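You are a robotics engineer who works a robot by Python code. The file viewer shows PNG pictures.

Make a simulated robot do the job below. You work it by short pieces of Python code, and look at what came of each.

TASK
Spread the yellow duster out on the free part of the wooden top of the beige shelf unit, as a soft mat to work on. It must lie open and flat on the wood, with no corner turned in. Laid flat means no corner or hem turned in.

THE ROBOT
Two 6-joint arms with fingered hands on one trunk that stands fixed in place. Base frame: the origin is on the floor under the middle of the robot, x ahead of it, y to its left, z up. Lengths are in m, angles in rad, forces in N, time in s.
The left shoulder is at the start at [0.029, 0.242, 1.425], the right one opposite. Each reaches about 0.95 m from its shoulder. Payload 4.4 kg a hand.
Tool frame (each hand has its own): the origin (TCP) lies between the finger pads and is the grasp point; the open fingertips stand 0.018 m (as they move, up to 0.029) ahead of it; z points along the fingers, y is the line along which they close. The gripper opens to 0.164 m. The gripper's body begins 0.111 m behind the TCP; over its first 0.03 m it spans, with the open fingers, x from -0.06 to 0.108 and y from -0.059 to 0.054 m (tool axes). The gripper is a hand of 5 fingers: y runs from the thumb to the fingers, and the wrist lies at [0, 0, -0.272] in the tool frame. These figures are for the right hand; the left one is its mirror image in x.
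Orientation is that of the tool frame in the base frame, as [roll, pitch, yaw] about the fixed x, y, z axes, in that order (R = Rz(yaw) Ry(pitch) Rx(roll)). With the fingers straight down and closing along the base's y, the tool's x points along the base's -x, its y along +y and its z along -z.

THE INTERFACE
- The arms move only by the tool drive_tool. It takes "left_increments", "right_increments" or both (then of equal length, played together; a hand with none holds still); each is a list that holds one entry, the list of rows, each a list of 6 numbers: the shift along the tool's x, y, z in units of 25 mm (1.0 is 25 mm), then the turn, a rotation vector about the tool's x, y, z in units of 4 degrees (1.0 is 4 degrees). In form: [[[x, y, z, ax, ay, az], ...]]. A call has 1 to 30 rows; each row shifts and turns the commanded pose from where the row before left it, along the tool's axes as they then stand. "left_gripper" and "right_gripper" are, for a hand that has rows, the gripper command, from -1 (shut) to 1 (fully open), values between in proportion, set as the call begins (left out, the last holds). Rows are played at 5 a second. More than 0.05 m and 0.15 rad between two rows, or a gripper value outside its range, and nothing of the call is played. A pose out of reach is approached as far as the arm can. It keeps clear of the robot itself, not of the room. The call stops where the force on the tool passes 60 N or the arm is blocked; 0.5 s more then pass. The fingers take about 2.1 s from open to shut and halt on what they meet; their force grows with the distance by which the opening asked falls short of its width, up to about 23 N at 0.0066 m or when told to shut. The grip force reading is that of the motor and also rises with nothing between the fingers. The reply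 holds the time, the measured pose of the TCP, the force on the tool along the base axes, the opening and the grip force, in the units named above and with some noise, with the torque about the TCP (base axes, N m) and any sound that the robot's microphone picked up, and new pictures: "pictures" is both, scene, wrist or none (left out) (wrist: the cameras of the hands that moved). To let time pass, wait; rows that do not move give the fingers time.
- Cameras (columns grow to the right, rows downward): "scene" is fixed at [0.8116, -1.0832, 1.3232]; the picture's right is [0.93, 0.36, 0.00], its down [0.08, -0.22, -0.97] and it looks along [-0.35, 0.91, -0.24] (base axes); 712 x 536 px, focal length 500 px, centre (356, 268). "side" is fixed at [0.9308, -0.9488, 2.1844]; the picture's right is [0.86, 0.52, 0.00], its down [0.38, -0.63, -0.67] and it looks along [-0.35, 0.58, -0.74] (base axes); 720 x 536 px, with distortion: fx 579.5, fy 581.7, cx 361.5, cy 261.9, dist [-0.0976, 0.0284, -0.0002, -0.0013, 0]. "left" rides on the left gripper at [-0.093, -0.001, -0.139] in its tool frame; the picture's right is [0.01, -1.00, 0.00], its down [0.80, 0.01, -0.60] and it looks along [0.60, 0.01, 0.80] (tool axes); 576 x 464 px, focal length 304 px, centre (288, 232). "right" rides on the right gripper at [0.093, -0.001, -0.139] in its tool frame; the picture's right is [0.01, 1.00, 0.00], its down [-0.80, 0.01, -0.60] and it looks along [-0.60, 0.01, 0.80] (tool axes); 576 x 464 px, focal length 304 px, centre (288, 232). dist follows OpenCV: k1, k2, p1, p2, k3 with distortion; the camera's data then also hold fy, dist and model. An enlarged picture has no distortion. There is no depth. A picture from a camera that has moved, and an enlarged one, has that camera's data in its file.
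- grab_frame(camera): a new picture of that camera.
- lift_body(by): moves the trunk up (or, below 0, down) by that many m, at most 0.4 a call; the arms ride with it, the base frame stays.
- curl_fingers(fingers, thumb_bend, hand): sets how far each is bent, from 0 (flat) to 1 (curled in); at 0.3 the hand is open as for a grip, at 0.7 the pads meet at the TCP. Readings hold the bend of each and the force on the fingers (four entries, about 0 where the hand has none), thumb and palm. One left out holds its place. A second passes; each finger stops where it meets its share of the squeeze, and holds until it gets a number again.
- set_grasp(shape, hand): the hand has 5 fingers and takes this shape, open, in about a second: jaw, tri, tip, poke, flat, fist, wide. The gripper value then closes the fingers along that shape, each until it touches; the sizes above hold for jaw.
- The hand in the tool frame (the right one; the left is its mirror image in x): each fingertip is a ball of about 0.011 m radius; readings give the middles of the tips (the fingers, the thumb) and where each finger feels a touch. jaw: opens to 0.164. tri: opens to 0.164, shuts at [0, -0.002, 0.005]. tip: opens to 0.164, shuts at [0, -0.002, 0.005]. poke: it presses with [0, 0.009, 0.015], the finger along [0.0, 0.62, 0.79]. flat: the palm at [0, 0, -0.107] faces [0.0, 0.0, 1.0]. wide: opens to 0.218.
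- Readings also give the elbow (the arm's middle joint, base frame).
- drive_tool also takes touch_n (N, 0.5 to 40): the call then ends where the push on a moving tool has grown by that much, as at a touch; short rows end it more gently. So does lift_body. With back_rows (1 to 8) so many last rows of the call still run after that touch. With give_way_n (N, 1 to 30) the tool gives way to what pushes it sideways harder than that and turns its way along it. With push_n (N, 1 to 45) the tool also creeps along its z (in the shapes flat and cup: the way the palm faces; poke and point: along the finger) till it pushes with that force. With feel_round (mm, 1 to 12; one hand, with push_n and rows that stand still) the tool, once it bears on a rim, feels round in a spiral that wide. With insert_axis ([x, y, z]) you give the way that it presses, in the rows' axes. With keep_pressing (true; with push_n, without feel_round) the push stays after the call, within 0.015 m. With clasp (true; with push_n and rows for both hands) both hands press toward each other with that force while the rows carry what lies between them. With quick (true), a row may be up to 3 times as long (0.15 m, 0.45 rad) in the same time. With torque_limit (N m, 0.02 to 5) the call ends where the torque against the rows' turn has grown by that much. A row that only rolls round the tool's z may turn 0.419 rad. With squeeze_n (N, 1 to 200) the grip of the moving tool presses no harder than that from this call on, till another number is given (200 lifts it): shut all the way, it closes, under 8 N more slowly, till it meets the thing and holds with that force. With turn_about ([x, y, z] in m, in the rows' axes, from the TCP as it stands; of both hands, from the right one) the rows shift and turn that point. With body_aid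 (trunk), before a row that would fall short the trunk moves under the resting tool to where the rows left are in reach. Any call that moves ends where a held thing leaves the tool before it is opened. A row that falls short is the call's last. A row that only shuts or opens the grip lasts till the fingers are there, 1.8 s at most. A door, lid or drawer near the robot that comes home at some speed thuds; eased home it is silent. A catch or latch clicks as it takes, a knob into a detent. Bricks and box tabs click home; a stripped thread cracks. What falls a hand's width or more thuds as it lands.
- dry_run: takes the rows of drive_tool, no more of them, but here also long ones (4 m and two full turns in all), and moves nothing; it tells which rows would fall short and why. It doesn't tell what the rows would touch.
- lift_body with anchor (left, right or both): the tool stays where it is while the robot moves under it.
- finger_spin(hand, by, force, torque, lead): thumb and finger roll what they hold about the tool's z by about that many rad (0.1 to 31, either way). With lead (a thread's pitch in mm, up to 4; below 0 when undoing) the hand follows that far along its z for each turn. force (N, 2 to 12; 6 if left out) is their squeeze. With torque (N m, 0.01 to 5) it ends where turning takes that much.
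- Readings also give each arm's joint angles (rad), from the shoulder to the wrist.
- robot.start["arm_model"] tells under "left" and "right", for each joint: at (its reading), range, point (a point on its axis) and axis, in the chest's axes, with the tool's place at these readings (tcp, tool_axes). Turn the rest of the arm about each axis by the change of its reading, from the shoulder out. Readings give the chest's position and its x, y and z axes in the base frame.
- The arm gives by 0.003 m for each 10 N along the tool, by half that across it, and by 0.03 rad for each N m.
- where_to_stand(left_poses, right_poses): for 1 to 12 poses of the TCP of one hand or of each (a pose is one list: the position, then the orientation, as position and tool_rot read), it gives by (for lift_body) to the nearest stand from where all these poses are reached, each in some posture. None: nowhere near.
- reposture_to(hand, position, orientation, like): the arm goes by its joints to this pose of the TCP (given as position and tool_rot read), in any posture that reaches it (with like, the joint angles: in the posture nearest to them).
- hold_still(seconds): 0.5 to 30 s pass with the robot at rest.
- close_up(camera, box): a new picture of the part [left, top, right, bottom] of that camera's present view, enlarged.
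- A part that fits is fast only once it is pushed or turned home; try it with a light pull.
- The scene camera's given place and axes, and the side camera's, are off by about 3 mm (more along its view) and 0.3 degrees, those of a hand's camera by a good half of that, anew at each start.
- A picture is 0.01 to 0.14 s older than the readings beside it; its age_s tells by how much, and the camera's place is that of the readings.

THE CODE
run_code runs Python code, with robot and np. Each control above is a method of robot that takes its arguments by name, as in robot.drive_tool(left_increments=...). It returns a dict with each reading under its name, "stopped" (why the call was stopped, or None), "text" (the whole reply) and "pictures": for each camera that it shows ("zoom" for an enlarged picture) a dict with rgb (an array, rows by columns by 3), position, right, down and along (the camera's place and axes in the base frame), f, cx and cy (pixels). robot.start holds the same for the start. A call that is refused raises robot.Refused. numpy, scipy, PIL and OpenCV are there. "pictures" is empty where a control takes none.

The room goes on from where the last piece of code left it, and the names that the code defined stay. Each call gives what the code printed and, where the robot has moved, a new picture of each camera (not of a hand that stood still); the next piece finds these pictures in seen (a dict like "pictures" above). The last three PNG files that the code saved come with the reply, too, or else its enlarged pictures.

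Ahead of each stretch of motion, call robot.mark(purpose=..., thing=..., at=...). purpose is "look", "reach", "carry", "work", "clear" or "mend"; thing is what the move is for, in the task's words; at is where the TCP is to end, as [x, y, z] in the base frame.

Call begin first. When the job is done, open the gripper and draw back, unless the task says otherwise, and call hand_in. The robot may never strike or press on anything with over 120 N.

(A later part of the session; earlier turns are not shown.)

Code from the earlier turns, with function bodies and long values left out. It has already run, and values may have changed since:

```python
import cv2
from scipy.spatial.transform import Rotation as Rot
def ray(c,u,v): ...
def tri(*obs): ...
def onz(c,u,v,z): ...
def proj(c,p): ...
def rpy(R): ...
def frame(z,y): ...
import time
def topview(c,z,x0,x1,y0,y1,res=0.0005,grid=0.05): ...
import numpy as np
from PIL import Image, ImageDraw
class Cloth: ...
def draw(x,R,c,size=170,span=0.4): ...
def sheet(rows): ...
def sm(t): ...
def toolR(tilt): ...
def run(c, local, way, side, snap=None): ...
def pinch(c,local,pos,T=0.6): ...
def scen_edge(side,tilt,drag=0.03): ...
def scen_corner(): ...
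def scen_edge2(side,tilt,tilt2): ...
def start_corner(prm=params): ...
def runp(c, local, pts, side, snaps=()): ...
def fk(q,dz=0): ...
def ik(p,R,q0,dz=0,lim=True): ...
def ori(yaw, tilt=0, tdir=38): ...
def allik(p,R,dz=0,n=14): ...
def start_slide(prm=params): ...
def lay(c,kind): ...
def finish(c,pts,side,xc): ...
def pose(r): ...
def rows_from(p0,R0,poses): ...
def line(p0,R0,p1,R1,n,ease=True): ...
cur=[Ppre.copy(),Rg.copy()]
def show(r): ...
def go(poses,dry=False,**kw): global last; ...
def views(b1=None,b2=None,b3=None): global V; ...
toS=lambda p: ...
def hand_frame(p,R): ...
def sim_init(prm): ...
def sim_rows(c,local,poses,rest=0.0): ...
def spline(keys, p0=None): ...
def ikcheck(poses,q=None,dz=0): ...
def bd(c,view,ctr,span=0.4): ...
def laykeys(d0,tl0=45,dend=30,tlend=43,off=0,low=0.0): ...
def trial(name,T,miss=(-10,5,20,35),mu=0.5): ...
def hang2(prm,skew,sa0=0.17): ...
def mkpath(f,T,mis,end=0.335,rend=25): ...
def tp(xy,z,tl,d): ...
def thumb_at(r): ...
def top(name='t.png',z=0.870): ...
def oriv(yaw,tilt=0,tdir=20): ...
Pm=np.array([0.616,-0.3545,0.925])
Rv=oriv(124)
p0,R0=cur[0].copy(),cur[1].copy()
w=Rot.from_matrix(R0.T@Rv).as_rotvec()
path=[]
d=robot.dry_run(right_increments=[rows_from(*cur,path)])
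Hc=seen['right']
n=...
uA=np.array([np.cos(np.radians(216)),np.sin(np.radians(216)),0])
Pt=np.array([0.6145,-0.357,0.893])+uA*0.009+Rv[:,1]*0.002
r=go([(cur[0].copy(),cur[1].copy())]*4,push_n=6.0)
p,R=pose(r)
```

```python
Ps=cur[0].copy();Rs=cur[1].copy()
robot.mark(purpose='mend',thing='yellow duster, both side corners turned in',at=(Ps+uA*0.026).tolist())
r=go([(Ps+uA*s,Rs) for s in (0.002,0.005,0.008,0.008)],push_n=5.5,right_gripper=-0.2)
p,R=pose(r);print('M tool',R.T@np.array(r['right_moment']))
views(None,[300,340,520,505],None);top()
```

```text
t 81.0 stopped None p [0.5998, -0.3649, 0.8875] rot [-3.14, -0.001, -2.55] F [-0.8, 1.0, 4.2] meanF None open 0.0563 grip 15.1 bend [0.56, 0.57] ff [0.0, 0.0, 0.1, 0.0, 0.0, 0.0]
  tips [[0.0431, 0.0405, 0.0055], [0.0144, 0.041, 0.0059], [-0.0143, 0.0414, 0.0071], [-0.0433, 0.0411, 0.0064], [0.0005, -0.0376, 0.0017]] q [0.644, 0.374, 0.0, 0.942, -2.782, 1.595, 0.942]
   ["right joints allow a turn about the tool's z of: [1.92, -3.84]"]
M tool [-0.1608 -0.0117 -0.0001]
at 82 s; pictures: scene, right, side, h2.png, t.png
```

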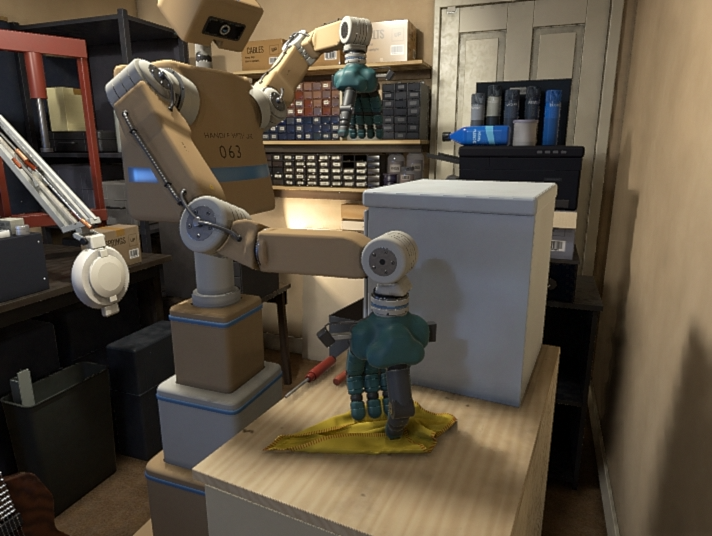

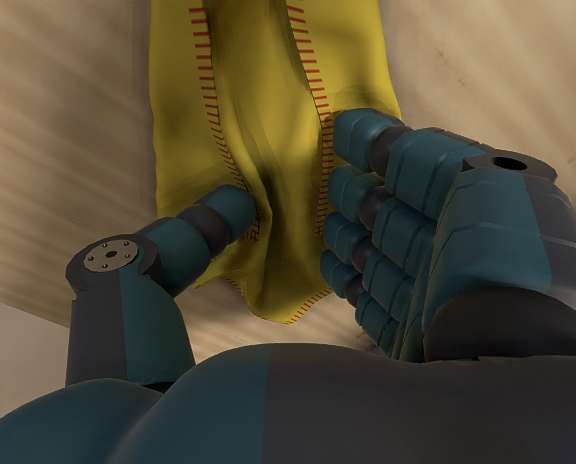

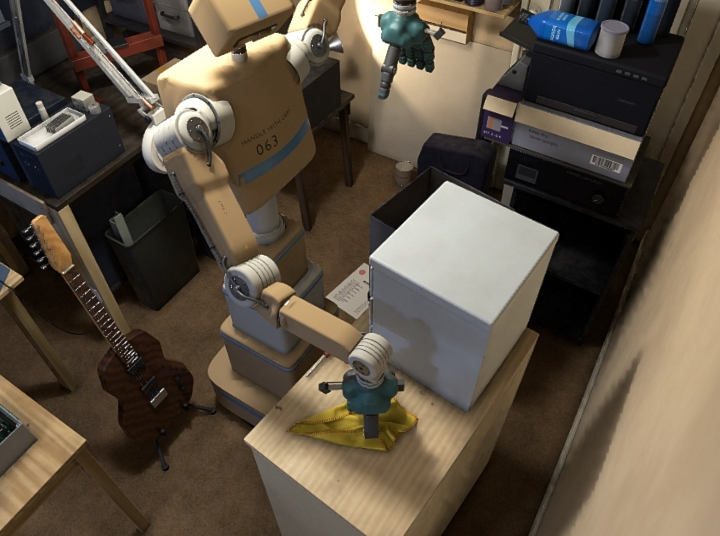

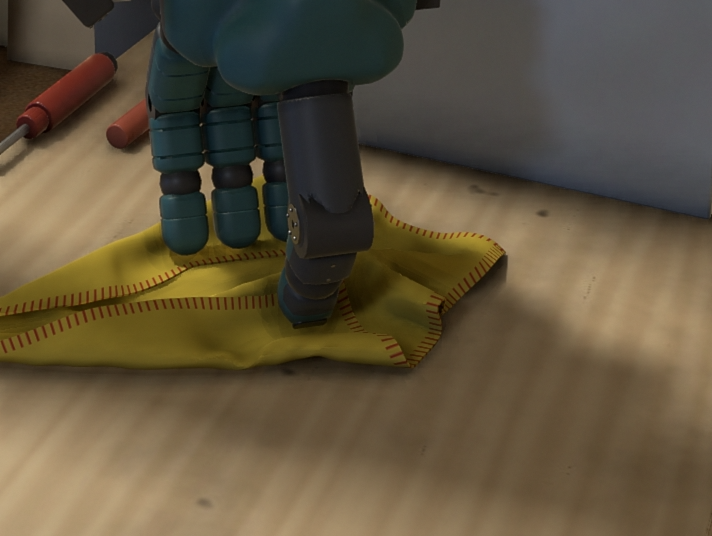

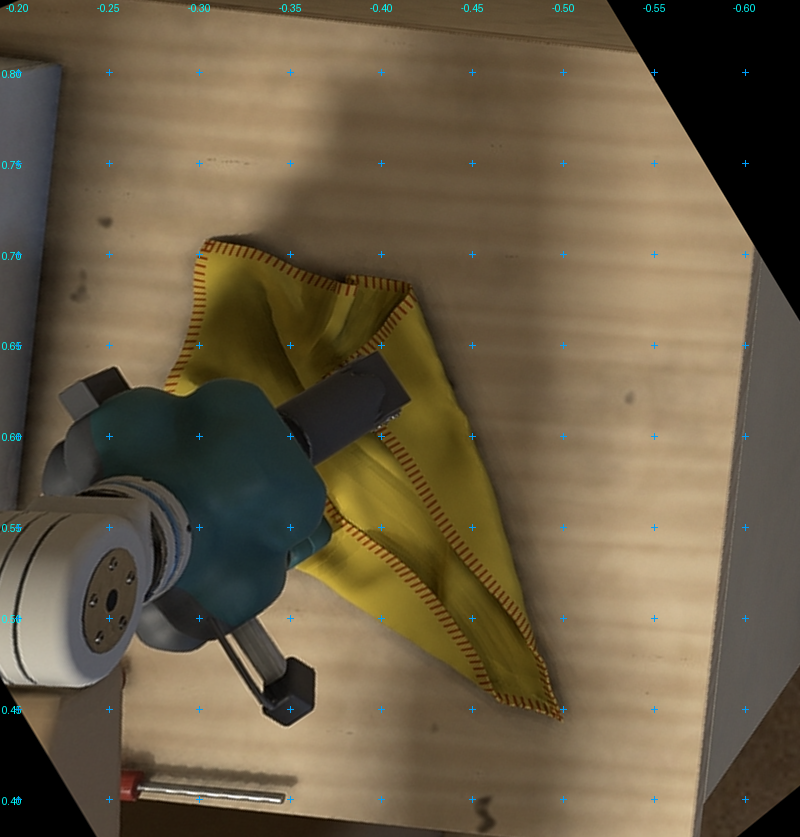

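```python
r=robot.hold_still(seconds=0.5);last=r;show(r);p,R=pose(r);print('M tool',R.T@np.array(r['right_moment']))
views([170,130,390,330],[360,390,470,472],[340,395,430,462])
```

```text
t 82.2 stopped None p [0.6009, -0.3648, 0.8876] rot [-3.139, -0.001, -2.55] F [-1.2, 1.4, 6.1] meanF [-1.14, 1.31, 5.87] open 0.0423 grip 0.6 bend [0.6, 0.6] ff [0.0, 0.1, 0.0, 0.1, 0.0, 0.0]
  tips [[0.0427, 0.0327, 0.0066], [0.0135, 0.0324, 0.0066], [-0.0141, 0.0321, 0.0055], [-0.0434, 0.0319, 0.0059], [0.0001, -0.0348, 0.0028]] q [0.644, 0.374, 0.0, 0.944, -2.784, 1.595, 0.942]
M tool [-0.0027 -0.0139  0.    ]
at 82 s; pictures: scene, side, h1.png, h2.png, h3.png
```

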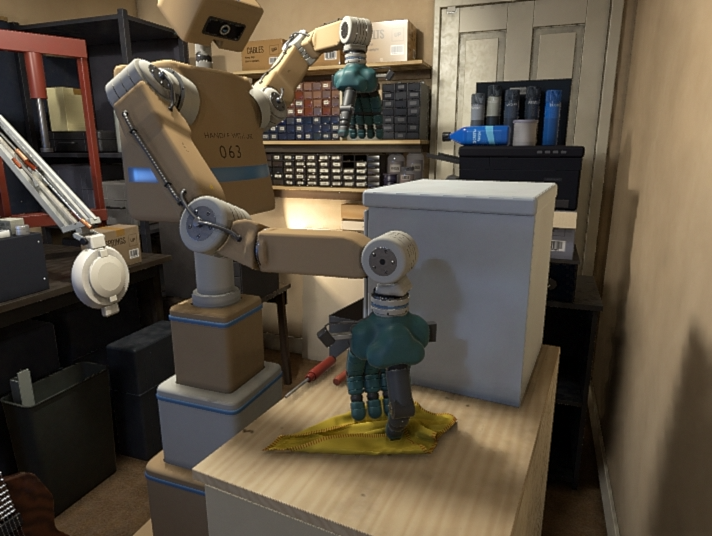

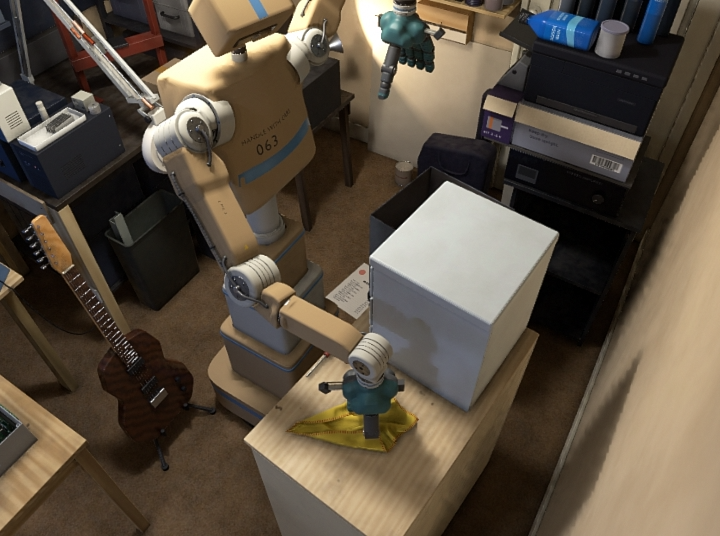

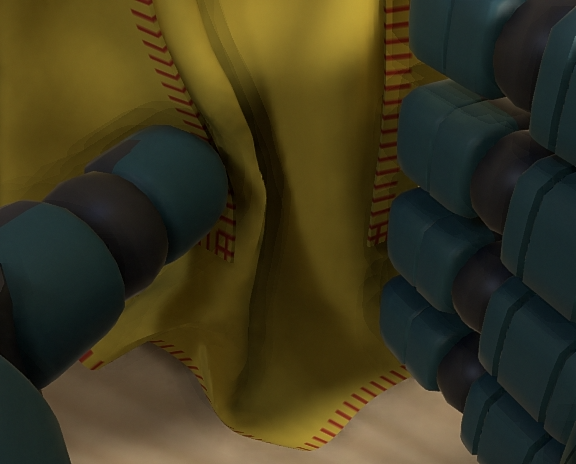

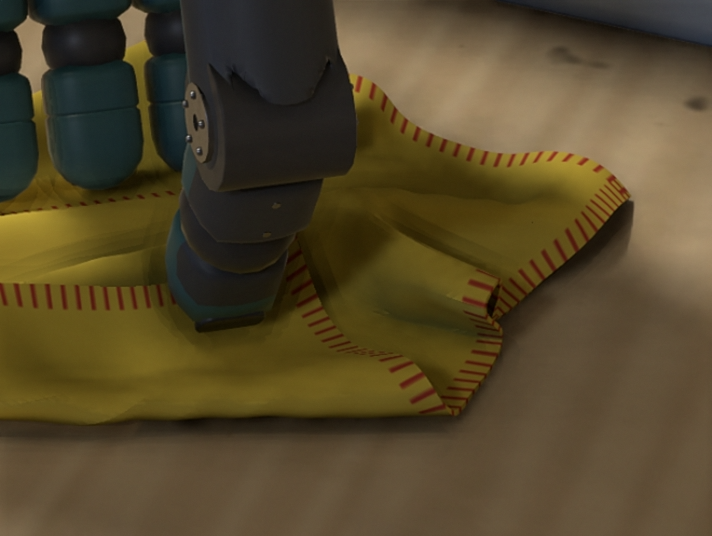

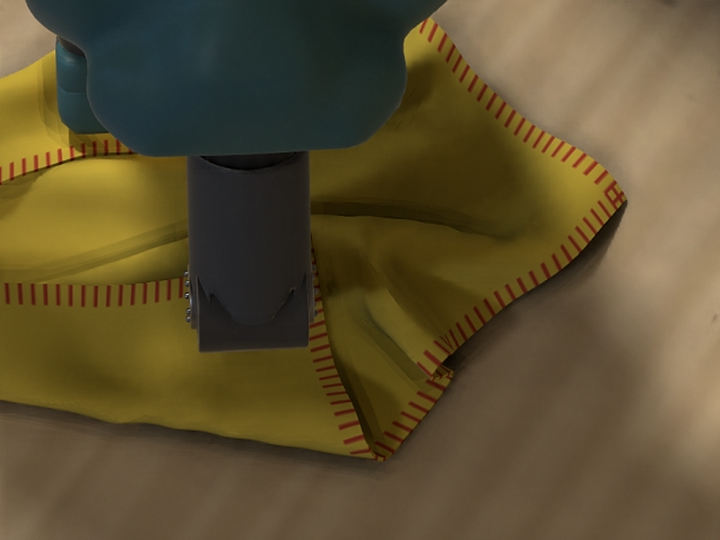

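```python
Ps=cur[0].copy();Rs=cur[1].copy()
robot.mark(purpose='mend',thing='yellow duster, both side corners turned in',at=(Ps+uA*0.016).tolist())
r=go([(Ps+uA*s,Rs) for s in (0.001,0.004,0.007,0.010,0.013,0.015,0.016,0.016)],right_gripper=1.0)
p,R=pose(r);print('M tool',R.T@np.array(r['right_moment']))
views(None,[260,330,520,525],None);top()
```

```text
t 84.3 stopped None p [0.5866, -0.3753, 0.8873] rot [-3.14, -0.001, -2.55] F [-0.4, 1.6, 3.1] meanF None open 0.164 grip 0.1 bend [0.3, 0.3] ff [0.0, 0.0, 0.0, 0.0, 0.0, 0.1]
  tips [[0.043, 0.0927, 0.0064], [0.0138, 0.093, 0.006], [-0.0134, 0.0925, 0.0048], [-0.0433, 0.0927, 0.0055], [0.0002, -0.097, 0.0032]] q [0.595, 0.389, 0.0, 1.014, -2.766, 1.618, 0.946]
   ["right joints allow a turn about the tool's z of: [1.92, -3.84]"]
M tool [-0.1275 -0.0254 -0.0001]
at 84 s; pictures: scene, right, side, h2.png, t.png
```

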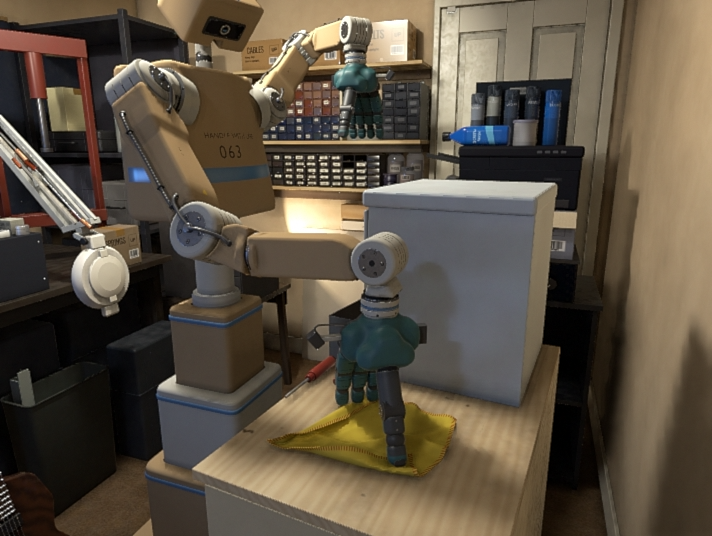

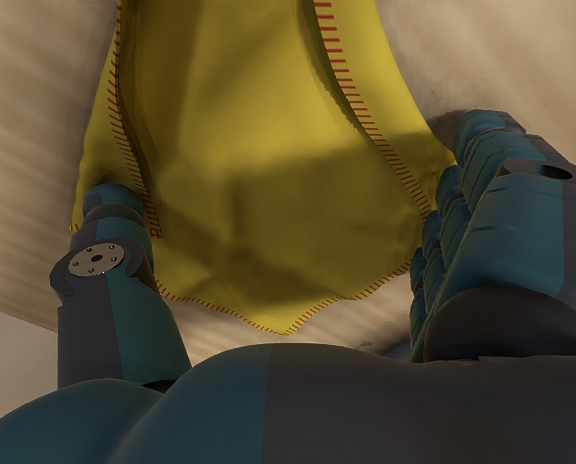

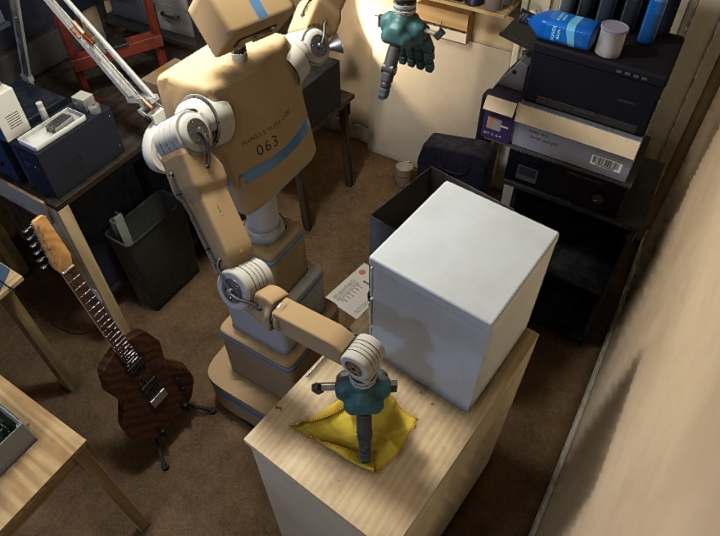

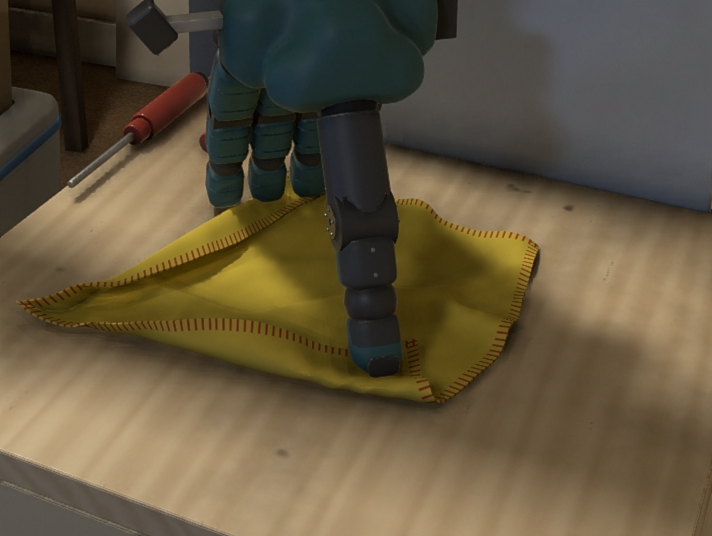

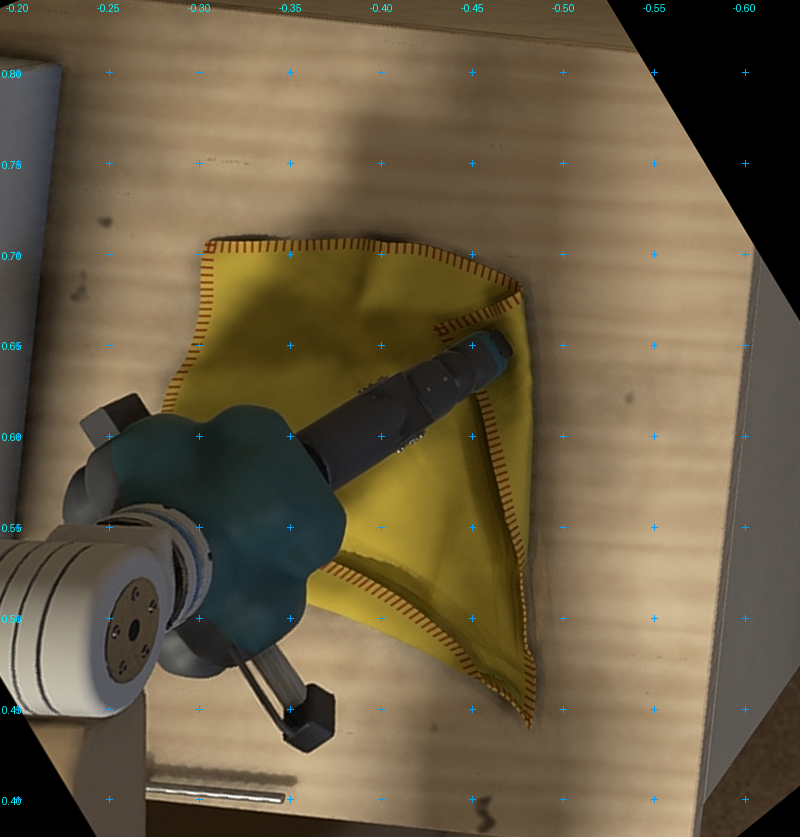

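```python
Ps=cur[0].copy();Rs=cur[1].copy()
robot.mark(purpose='clear',thing='yellow duster',at=(Ps+[0,0,0.06]).tolist())
r=go([(Ps+[0,0,z],Rs) for z in (0.008,0.025,0.045,0.06)])
time.sleep(1.5)
views(None,[260,330,520,525],None);top()
```

```text
t 85.6 stopped None p [0.5867, -0.3745, 0.9449] rot [-3.136, 0.002, -2.551] F [0.5, 0.1, -0.2] meanF None open 0.1641 grip 0.1 bend [0.3, 0.3] ff [0.0, 0.1, 0.0, 0.0, 0.1, 0.1]
  tips [[0.0427, 0.094, 0.0059], [0.0136, 0.0944, 0.0071], [-0.015, 0.0935, 0.0057], [-0.0427, 0.0943, 0.0062], [0.0002, -0.097, 0.0032]] q [0.599, 0.431, 0.0, 1.18, -2.728, 1.777, 0.991]
   ["right joints allow a turn about the tool's z of: [1.92, -3.84]"]
at 86 s; pictures: scene, right, side, h2.png, t.png
```

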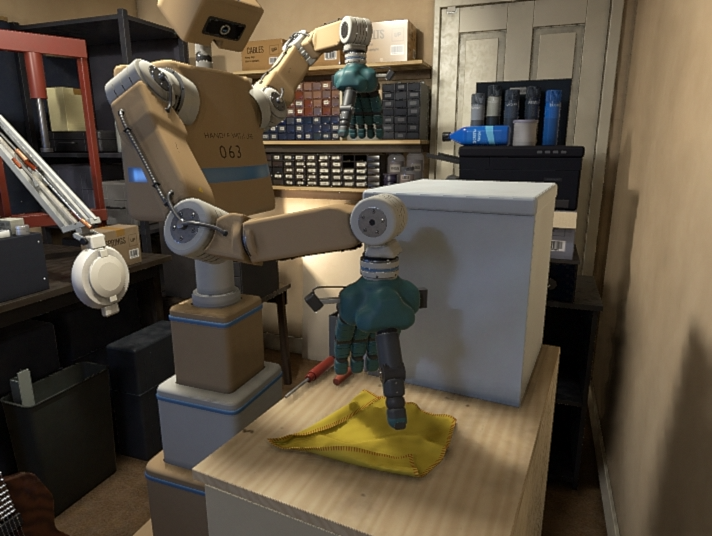

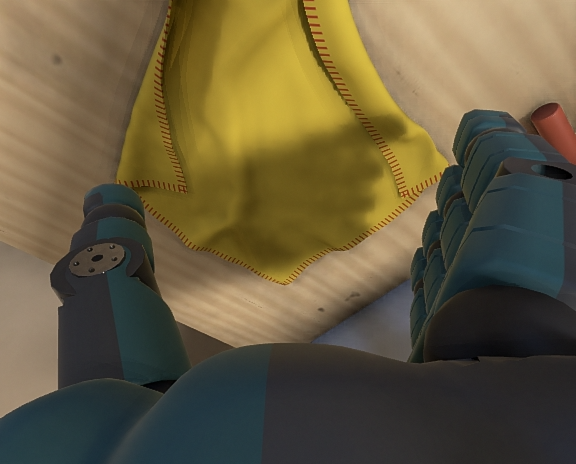

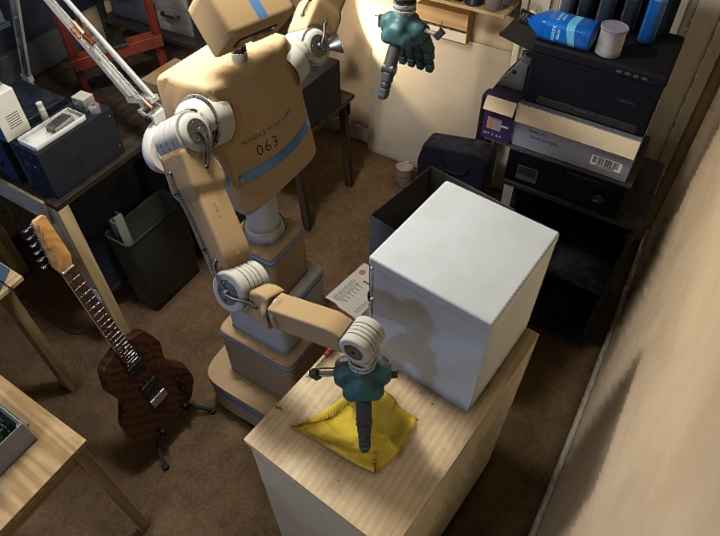

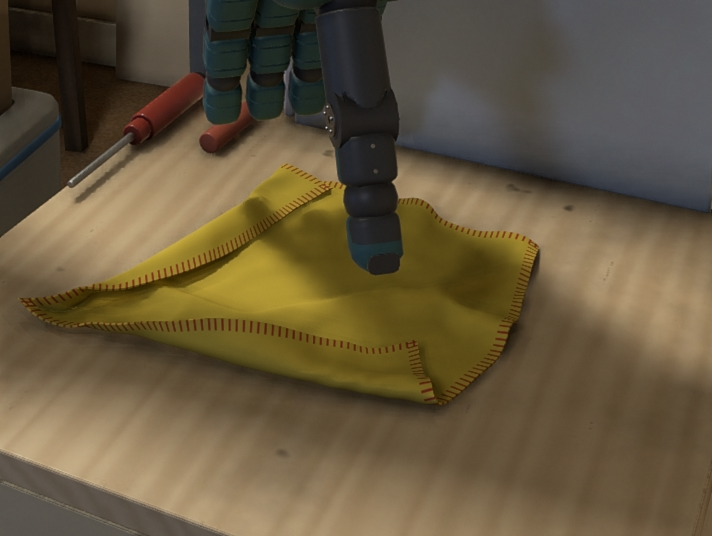

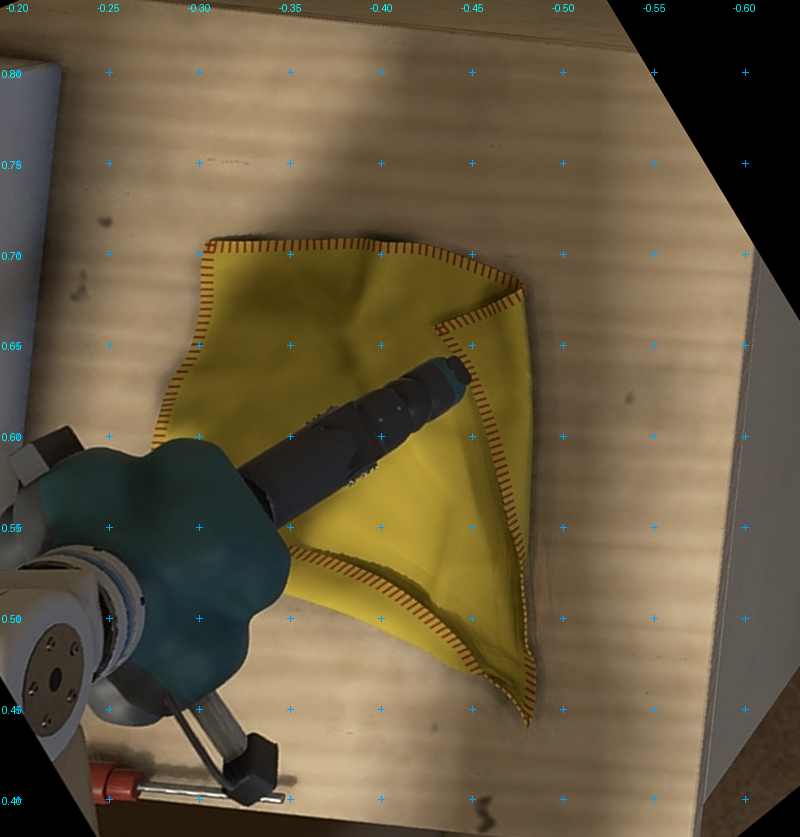

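```python
Hc=robot.grab_frame(camera='right')['pictures']['right']
topview(Hc,0.871,0.44,0.76,-0.53,-0.21,res=0.0004,grid=0.02).save('t.png')
views([90,0,470,306],[255,375,475,490],None)
Sd=robot.close_up(camera='side',box=[280,385,430,490])['pictures']['zoom'];Image.fromarray(Sd['rgb']).save('h3.png')
Image.fromarray(np.hstack([cv2.resize(V['right']['rgb'],(665,536)),V['scene']['rgb']])).save('h1.png')
topview(Hc,0.871,0.44,0.76,-0.53,-0.21,res=0.0004,grid=0.02).save('t.png')
```

```text
at 86 s; pictures: h3.png, h1.png, t.png
```

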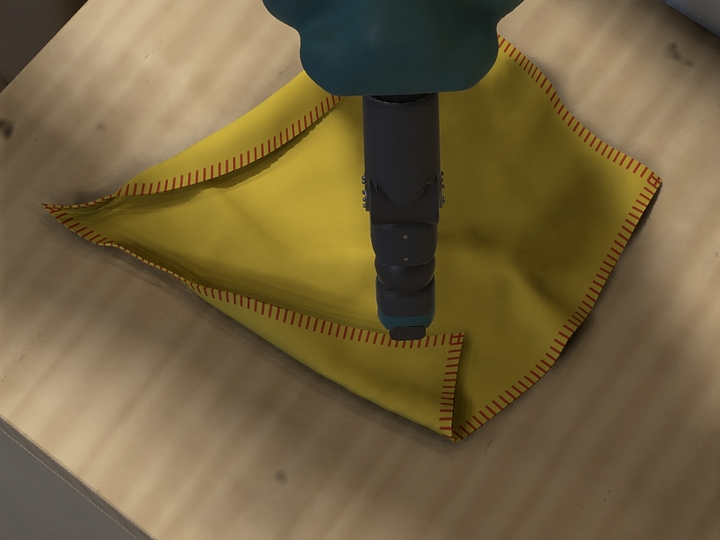

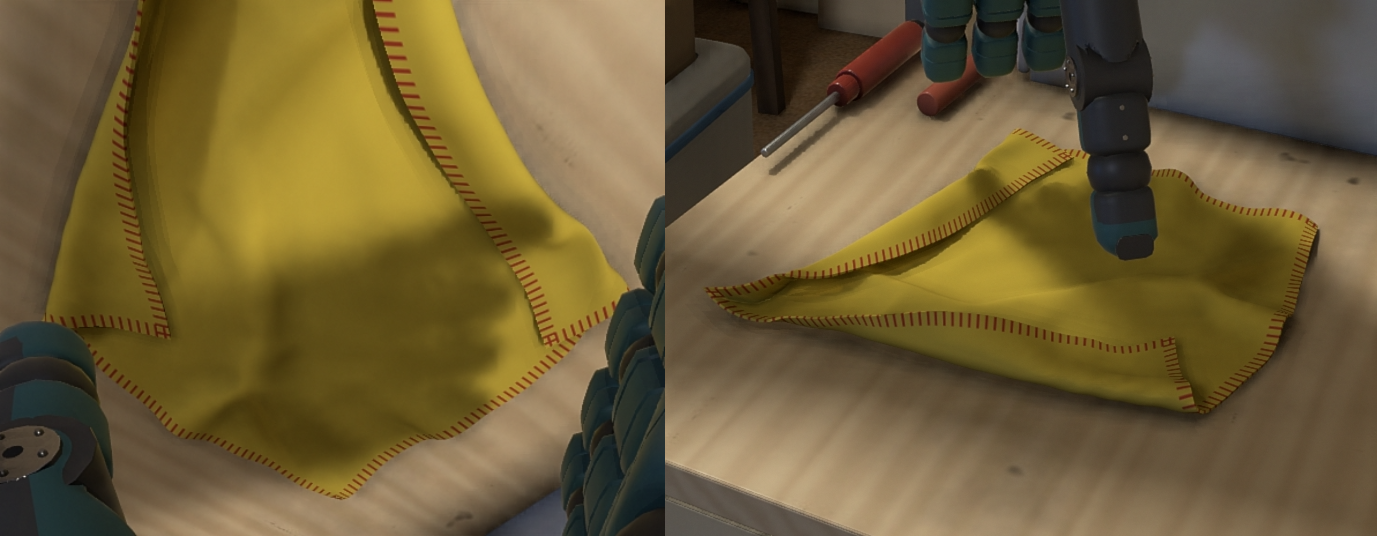

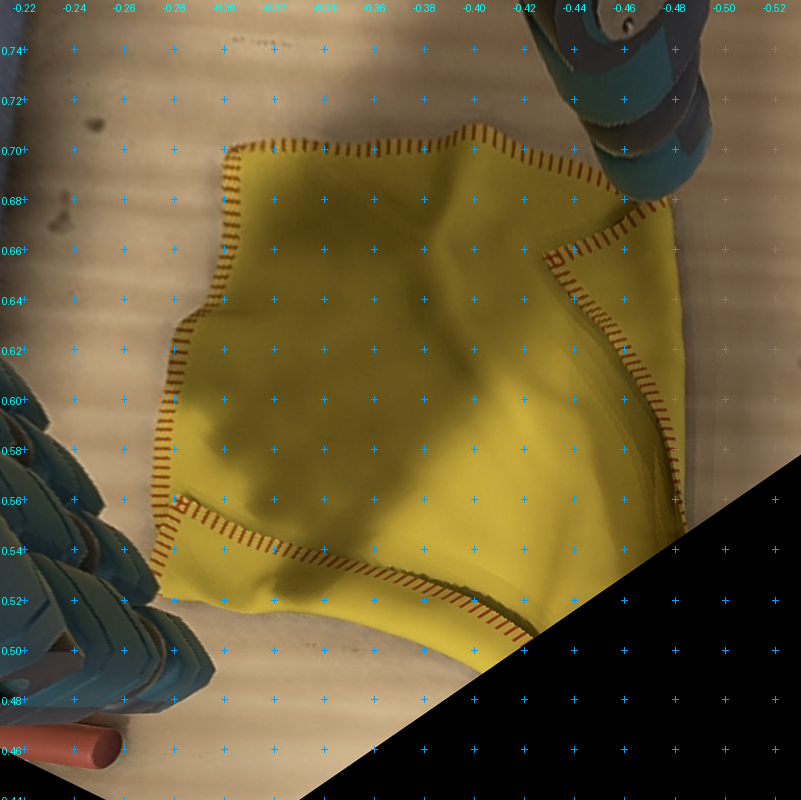

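```python
q=np.array(last['right_joint angles'])
for dz in (0,-0.06,-0.1,-0.14):
    print('dz',dz)
    for xy,yaw,z in [((0.587,-0.375),124,0.945),((0.615,-0.398),272,0.886),((0.615,-0.478),272,0.886),((0.615,-0.478),272,0.93),((0.59,-0.33),168,0.886),((0.59,-0.33),168,0.93),((0.55,-0.45),168,0.886),((0.55,-0.52),265,0.886)]:
        s,e=ik(np.array([*xy,z]),oriv(yaw),q,dz);print('  ',xy,yaw,z,s.round(2),round(e,4))
sc_=V['scene'];hr=V['right']
print('Bcorner',tri((hr,170*576/665,337*464/536),(sc_,1175-665,338),(Sd,464,333)))
print('Dcorner',tri((hr,543*576/665,346*464/536),(sc_,1074-665,157)))
print('A',tri((sc_,705-665,288),(Sd,42,204)),'C',tri((hr,342*576/665,499*464/536),(sc_,1318-665,226),(Sd,662,181)))
```

```text
dz 0
   (0.587, -0.375) 124 0.945 [ 0.62  0.43  0.    1.13 -2.73  1.76  0.98] 0.0
   (0.615, -0.398) 272 0.886 [ 0.75  0.41  0.    0.71 -2.76  1.49 -1.72] 0.0
   (0.615, -0.478) 272 0.886 [ 0.92  0.52  0.    0.27 -2.69  1.28 -1.93] 0.0
   (0.615, -0.478) 272 0.93 [ 0.8   0.55  0.    0.62 -2.67  1.51 -1.84] 0.0
   (0.59, -0.33) 168 0.886 [ 0.62  0.31  0.    1.01 -2.83  1.62  0.22] 0.0
   (0.59, -0.33) 168 0.93 [ 0.62  0.34  0.    1.13 -2.81  1.75  0.25] 0.0
   (0.55, -0.45) 168 0.886 [ 0.51  0.52  0.    1.04 -2.65  1.6   0.1 ] 0.0
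   (0.55, -0.52) 265 0.886 [ 0.57  0.62  0.    0.83 -2.58  1.5  -1.73] 0.0
dz -0.06
   (0.587, -0.375) 124 0.945 [ 0.65  0.47  0.    1.24 -2.68  1.9   1.02] 0.0
   (0.615, -0.398) 272 0.886 [ 0.73  0.45  0.    0.92 -2.73  1.67 -1.67] 0.0
   (0.615, -0.478) 272 0.886 [ 0.79  0.57  0.    0.69 -2.66  1.56 -1.82] 0.0
   (0.615, -0.478) 272 0.93 [ 0.79  0.6   0.    0.82 -2.63  1.68 -1.78] 0.0
   (0.59, -0.33) 168 0.886 [ 0.63  0.35  0.    1.17 -2.8   1.79  0.26] 0.0
   (0.59, -0.33) 168 0.93 [ 0.65  0.37  0.    1.25 -2.76  1.89  0.29] 0.0
   (0.55, -0.45) 168 0.886 [ 0.52  0.58  0.    1.2  -2.59  1.75  0.16] 0.0
   (0.55, -0.52) 265 0.886 [ 0.56  0.68  0.    1.02 -2.53  1.66 -1.66] 0.0
dz -0.1
   (0.587, -0.375) 124 0.945 [ 0.69  0.5   0.    1.29 -2.64  1.98  1.05] 0.0
   (0.615, -0.398) 272 0.886 [ 0.74  0.48  0.    1.01 -2.7   1.77 -1.65] 0.0
   (0.615, -0.478) 272 0.886 [ 0.78  0.6   0.    0.81 -2.64  1.67 -1.79] 0.0
   (0.615, -0.478) 272 0.93 [ 0.8   0.63  0.    0.9  -2.61  1.78 -1.76] 0.0
   (0.59, -0.33) 168 0.886 [ 0.65  0.37  0.    1.24 -2.77  1.89  0.29] 0.0
   (0.59, -0.33) 168 0.93 [ 0.69  0.4   0.    1.31 -2.73  1.98  0.31] 0.0
   (0.55, -0.45) 168 0.886 [ 0.54  0.62  0.    1.27 -2.55  1.84  0.19] 0.0
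   (0.55, -0.52) 265 0.886 [ 0.57  0.72  0.    1.1  -2.49  1.75 -1.63] 0.0
dz -0.14
   (0.587, -0.375) 124 0.945 [ 0.72  0.54  0.    1.31 -2.58  2.01  1.07] 0.015
   (0.615, -0.398) 272 0.886 [ 0.76  0.51  0.    1.08 -2.67  1.86 -1.62] 0.0
   (0.615, -0.478) 272 0.886 [ 0.8   0.63  0.    0.89 -2.61  1.77 -1.76] 0.0
   (0.615, -0.478) 272 0.93 [ 0.83  0.66  0.    0.96 -2.59  1.86 -1.74] 0.0
   (0.59, -0.33) 168 0.886 [ 0.68  0.4   0.    1.3  -2.73  1.97  0.31] 0.0
   (0.59, -0.33) 168 0.93 [ 0.72  0.44  0.    1.32 -2.67  2.01  0.33] 0.0166
   (0.55, -0.45) 168 0.886 [ 0.56  0.66  0.    1.33 -2.5   1.92  0.23] 0.0
   (0.55, -0.52) 265 0.886 [ 0.59  0.76  0.    1.16 -2.45  1.83 -1.59] 0.0
Bcorner (array([ 0.6574, -0.4278,  0.8701]), [0.0006, 0.0034, 0.0031])
Dcorner (array([ 0.5602, -0.2876,  0.8759]), [0.0017, 0.0017])
A (array([ 0.4407, -0.4858,  0.8823]), [0.0031, 0.0031]) C (array([ 0.703 , -0.3013,  0.8676]), [0.0011, 0.0041, 0.0044])
at 86 s; pictures: none, as the robot has not moved
```

```python
def orit(yaw,bias=1.3): return oriv(yaw)@Rot.from_euler('x',-bias,degrees=True).as_matrix()
RB_=orit(272);PB=np.array([0.615,-0.3965,0.900])
robot.mark(purpose='mend',thing='yellow duster, right corner turned in',at=PB.tolist())
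r=robot.lift_body(by=-0.05,anchor='right');last=r;show(r);cur[:]=pose(r)
n=12;p0,R0=cur[0].copy(),cur[1].copy();path=[]
for k in range(1,n+1):
    a=k/n;b=0.4*a+0.6*sm(a)
    path.append((np.r_[p0[:2]+(PB[:2]-p0[:2])*b,p0[2]+(PB[2]-p0[2])*sm(a)**2],oriv(124+148*b)))
path[-1]=(PB,RB_)
# split so that no row turns over 0.15 rad
path=[(np.r_[p0[:2]+(PB[:2]-p0[:2])*b,p0[2]+(PB[2]-p0[2])*sm(b)**2],orit(124+148*b,1.3*b)) for b in np.r_[np.cumsum([0.5]+[1]*17+[0.6,0.3])/18.4]]
d=robot.dry_run(right_increments=[rows_from(*cur,path)]);print(d['text'])
if 'every row is in reach' in d['text']:
    r=go(path,right_gripper=-0.9)
    views([130,20,450,278],[260,330,520,525],None)
```

```text
t 87.1 stopped None p [0.5859, -0.3754, 0.9472] rot [-3.138, 0.0, -2.551] F [0.3, -0.2, 0.6] meanF None open 0.1641 grip 0.0 bend [0.3, 0.3] ff [0.0, 0.1, 0.0, 0.0, 0.0, 0.1]
  tips [[0.0427, 0.094, 0.0059], [0.0136, 0.0944, 0.0071], [-0.015, 0.0935, 0.0057], [-0.0427, 0.0943, 0.0062], [0.0002, -0.097, 0.0032]] q [0.627, 0.473, 0.0, 1.274, -2.681, 1.895, 1.03]
every row is in reach
right fingertips at the last pose, as now bent (base frame): [[0.661, -0.488, 0.895], [0.632, -0.489, 0.895], [0.604, -0.49, 0.895], [0.575, -0.491, 0.895], [0.612, -0.299, 0.894]]
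t 91.5 stopped None p [0.6156, -0.3967, 0.9012] rot [3.116, -0.004, 0.032] F [0.1, 0.4, 0.3] meanF None open 0.01 grip 0.0 bend [0.68, 0.68] ff [0.0, 0.1, 0.1, 0.0, 0.0, 0.0]
  tips [[0.042, 0.0154, 0.0062], [0.0137, 0.0165, 0.006], [-0.0149, 0.0161, 0.0062], [-0.0429, 0.0159, 0.0059], [-0.0004, -0.0188, 0.0027]] q [0.698, 0.45, 0.0, 1.002, -2.749, 1.709, -1.646]
   ["right joints allow a turn about the tool's z of: [4.538, -1.222]"]
at 91 s; pictures: scene, right, left, side, h1.png, h2.png
```

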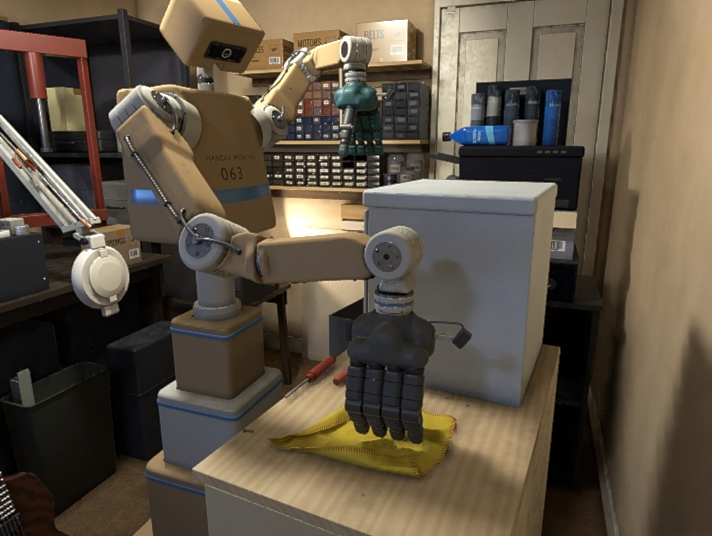

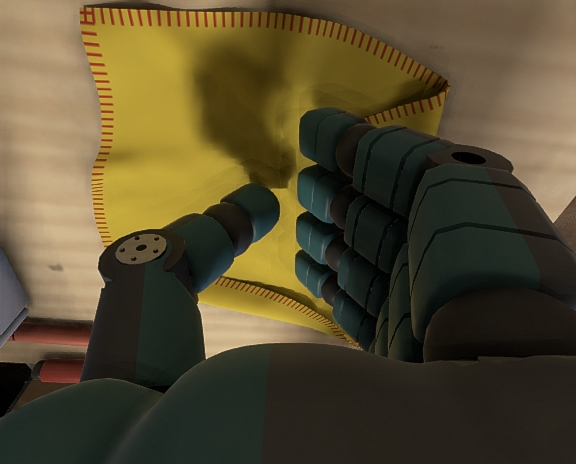

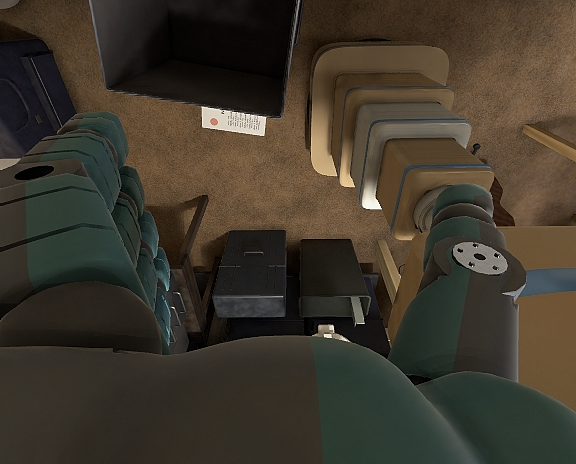

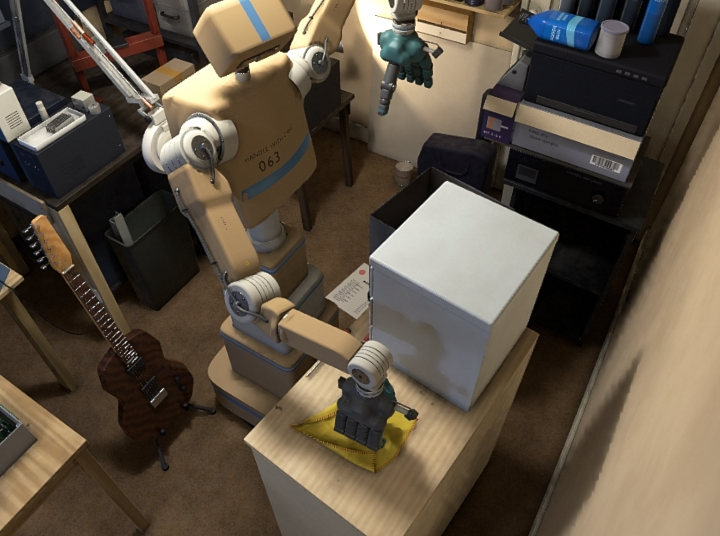

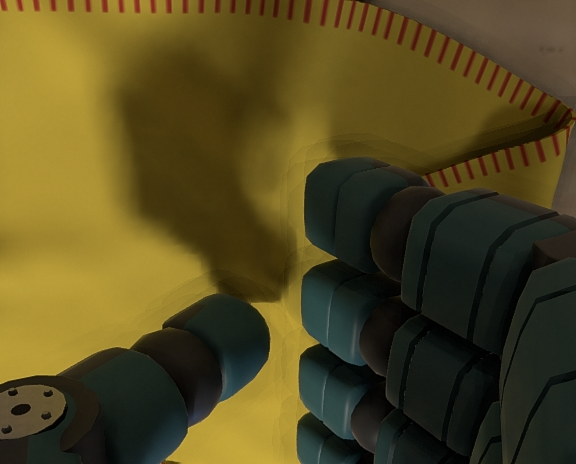

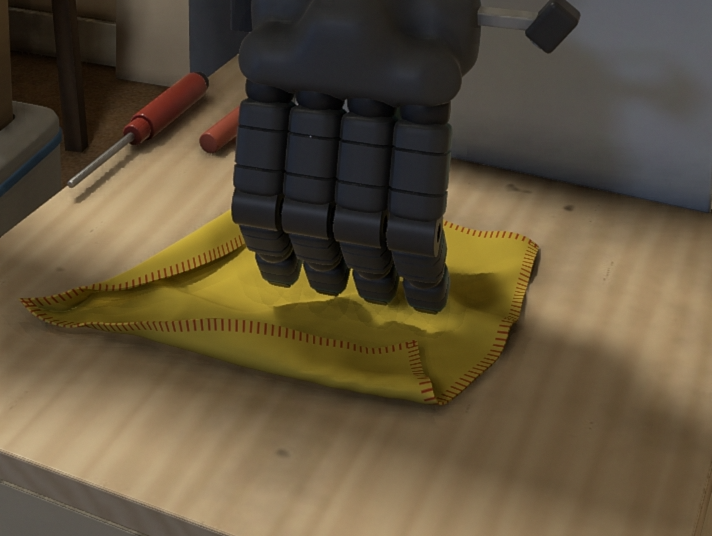

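```python
Pt=np.array([0.616,-0.3965,0.891])
r=go(line(*cur,Pt,RB_,2,False)+[(Pt-[0,0,0.001*k],RB_) for k in range(1,11)],touch_n=3.0)
r=go([(cur[0].copy(),cur[1].copy())]*4,push_n=6.0)
p,R=pose(r);print('M tool',R.T@np.array(r['right_moment']))
if 3<r['right_mean force'][2]<9:
    Ps=cur[0].copy();Rs=cur[1].copy();uy=np.array([np.cos(np.radians(272)),np.sin(np.radians(272)),0])
    robot.mark(purpose='mend',thing='yellow duster, right corner turned in',at=(Ps+uy*0.078).tolist())
    r=go([(Ps+uy*s,Rs) for s in (0.006,0.016,0.026,0.036,0.046,0.056,0.066,0.074,0.078,0.078)],right_gripper=1.0)
    p,R=pose(r);print('M tool',R.T@np.array(r['right_moment']))
    views(None,[260,330,520,525],None);top()
```

```text
t 93.2 stopped stopped in row 6 (right hand): the force on the tool changed by as much as was asked; the commanded pose now lies on the row's line, as far along as the tool got p [0.6175, -0.3957, 0.8896] rot [3.117, -0.001, 0.034] F [0.0, 0.7, 0.4] meanF None open 0.0099 grip 0.2 bend [0.68, 0.68] ff [0.0, 0.0, 0.0, 0.0, 0.1, 0.1]
  tips [[0.042, 0.0154, 0.0062], [0.0137, 0.0165, 0.006], [-0.0149, 0.0161, 0.0062], [-0.0429, 0.0159, 0.0059], [-0.0004, -0.0188, 0.0027]] q [0.7, 0.443, 0.0, 0.969, -2.754, 1.679, -1.655]
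   ["right joints allow a turn about the tool's z of: [4.538, -1.222]", "stopped in row 6 (right hand): the force on the tool changed by as much as was asked; the commanded pose now lies on the row's line, as far along as the tool got"]
t 94.3 stopped None p [0.6157, -0.3958, 0.8897] rot [3.121, -0.005, 0.037] F [-0.8, 0.9, 6.3] meanF [-0.79, 0.14, 4.86] open 0.01 grip 0.1 bend [0.68, 0.68] ff [0.0, 0.1, 0.0, 0.0, 0.1, 0.0]
  tips [[0.042, 0.0154, 0.0062], [0.0137, 0.0165, 0.006], [-0.0149, 0.0161, 0.0062], [-0.0429, 0.0159, 0.0059], [0.0001, -0.018, 0.0028]] q [0.703, 0.442, 0.0, 0.958, -2.752, 1.674, -1.658]
   ["right joints allow a turn about the tool's z of: [4.538, -1.222]"]
M tool [ 0.1109 -0.0151 -0.0398]
t 96.4 stopped None p [0.6202, -0.474, 0.8867] rot [3.129, -0.001, 0.036] F [-0.6, -0.1, 2.5] meanF None open 0.1635 grip 0.2 bend [0.3, 0.22] ff [0.0, 0.0, 0.1, 0.1, 0.1, 0.1]
  tips [[0.0428, 0.0931, 0.0058], [0.0142, 0.0928, 0.0061], [-0.0136, 0.0928, 0.0061], [-0.0431, 0.0926, 0.0063], [-0.0001, -0.099, 0.0014]] q [0.778, 0.555, 0.0, 0.71, -2.676, 1.553, -1.808]
   ["right joints allow a turn about the tool's z of: [4.712, -1.047]"]
M tool [ 0.2513 -0.0306 -0.0301]
at 97 s; pictures: scene, right, side, h2.png, t.png
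```

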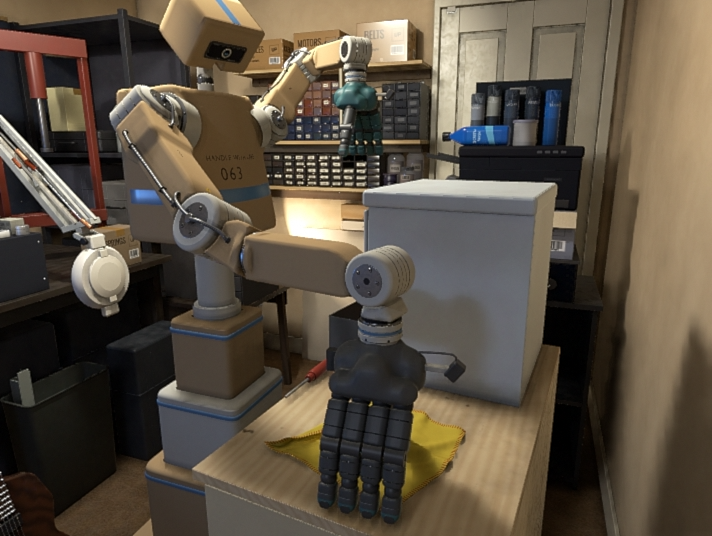

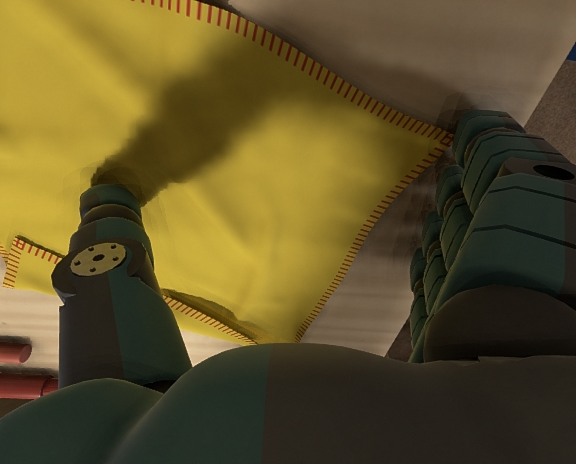

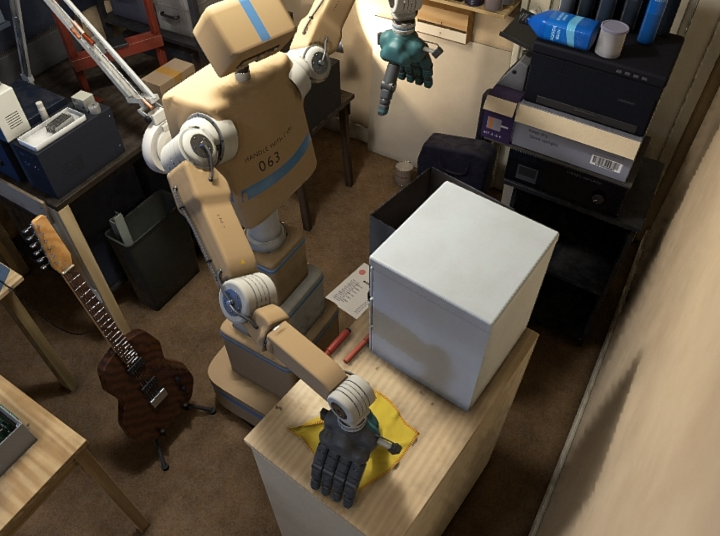

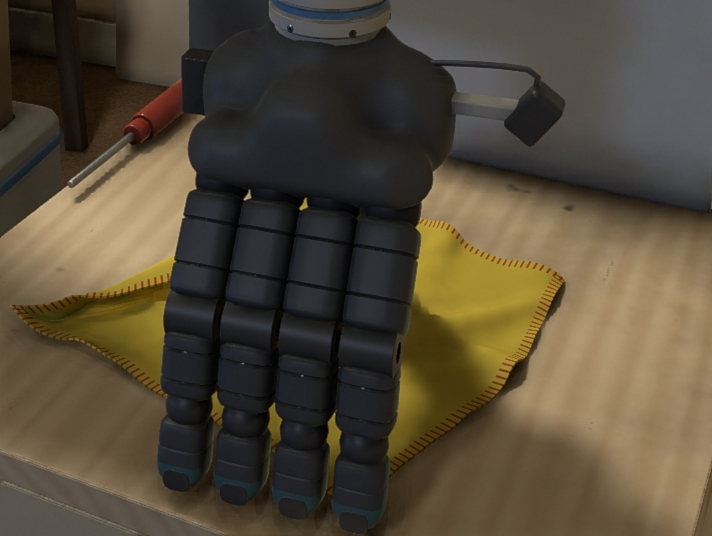

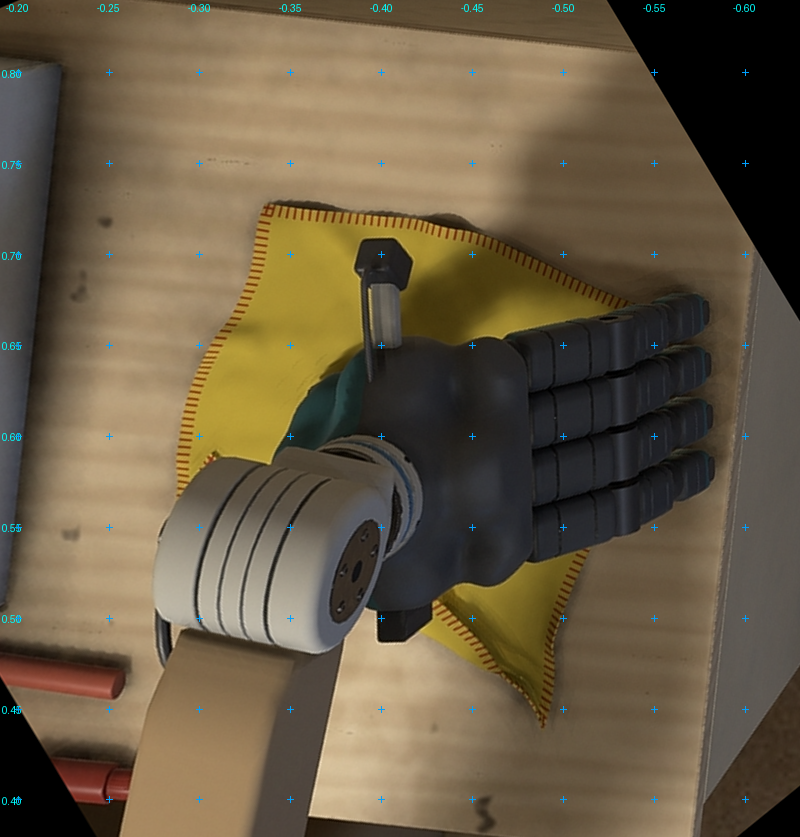

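```python
Hc=robot.grab_frame(camera='right')['pictures']['right']
topview(Hc,0.869,0.42,0.76,-0.61,-0.23,res=0.00048,grid=0.02).save('t.png')
views([0,180,300,400],None,None)
```

```text
at 97 s; pictures: t.png, h1.png
```

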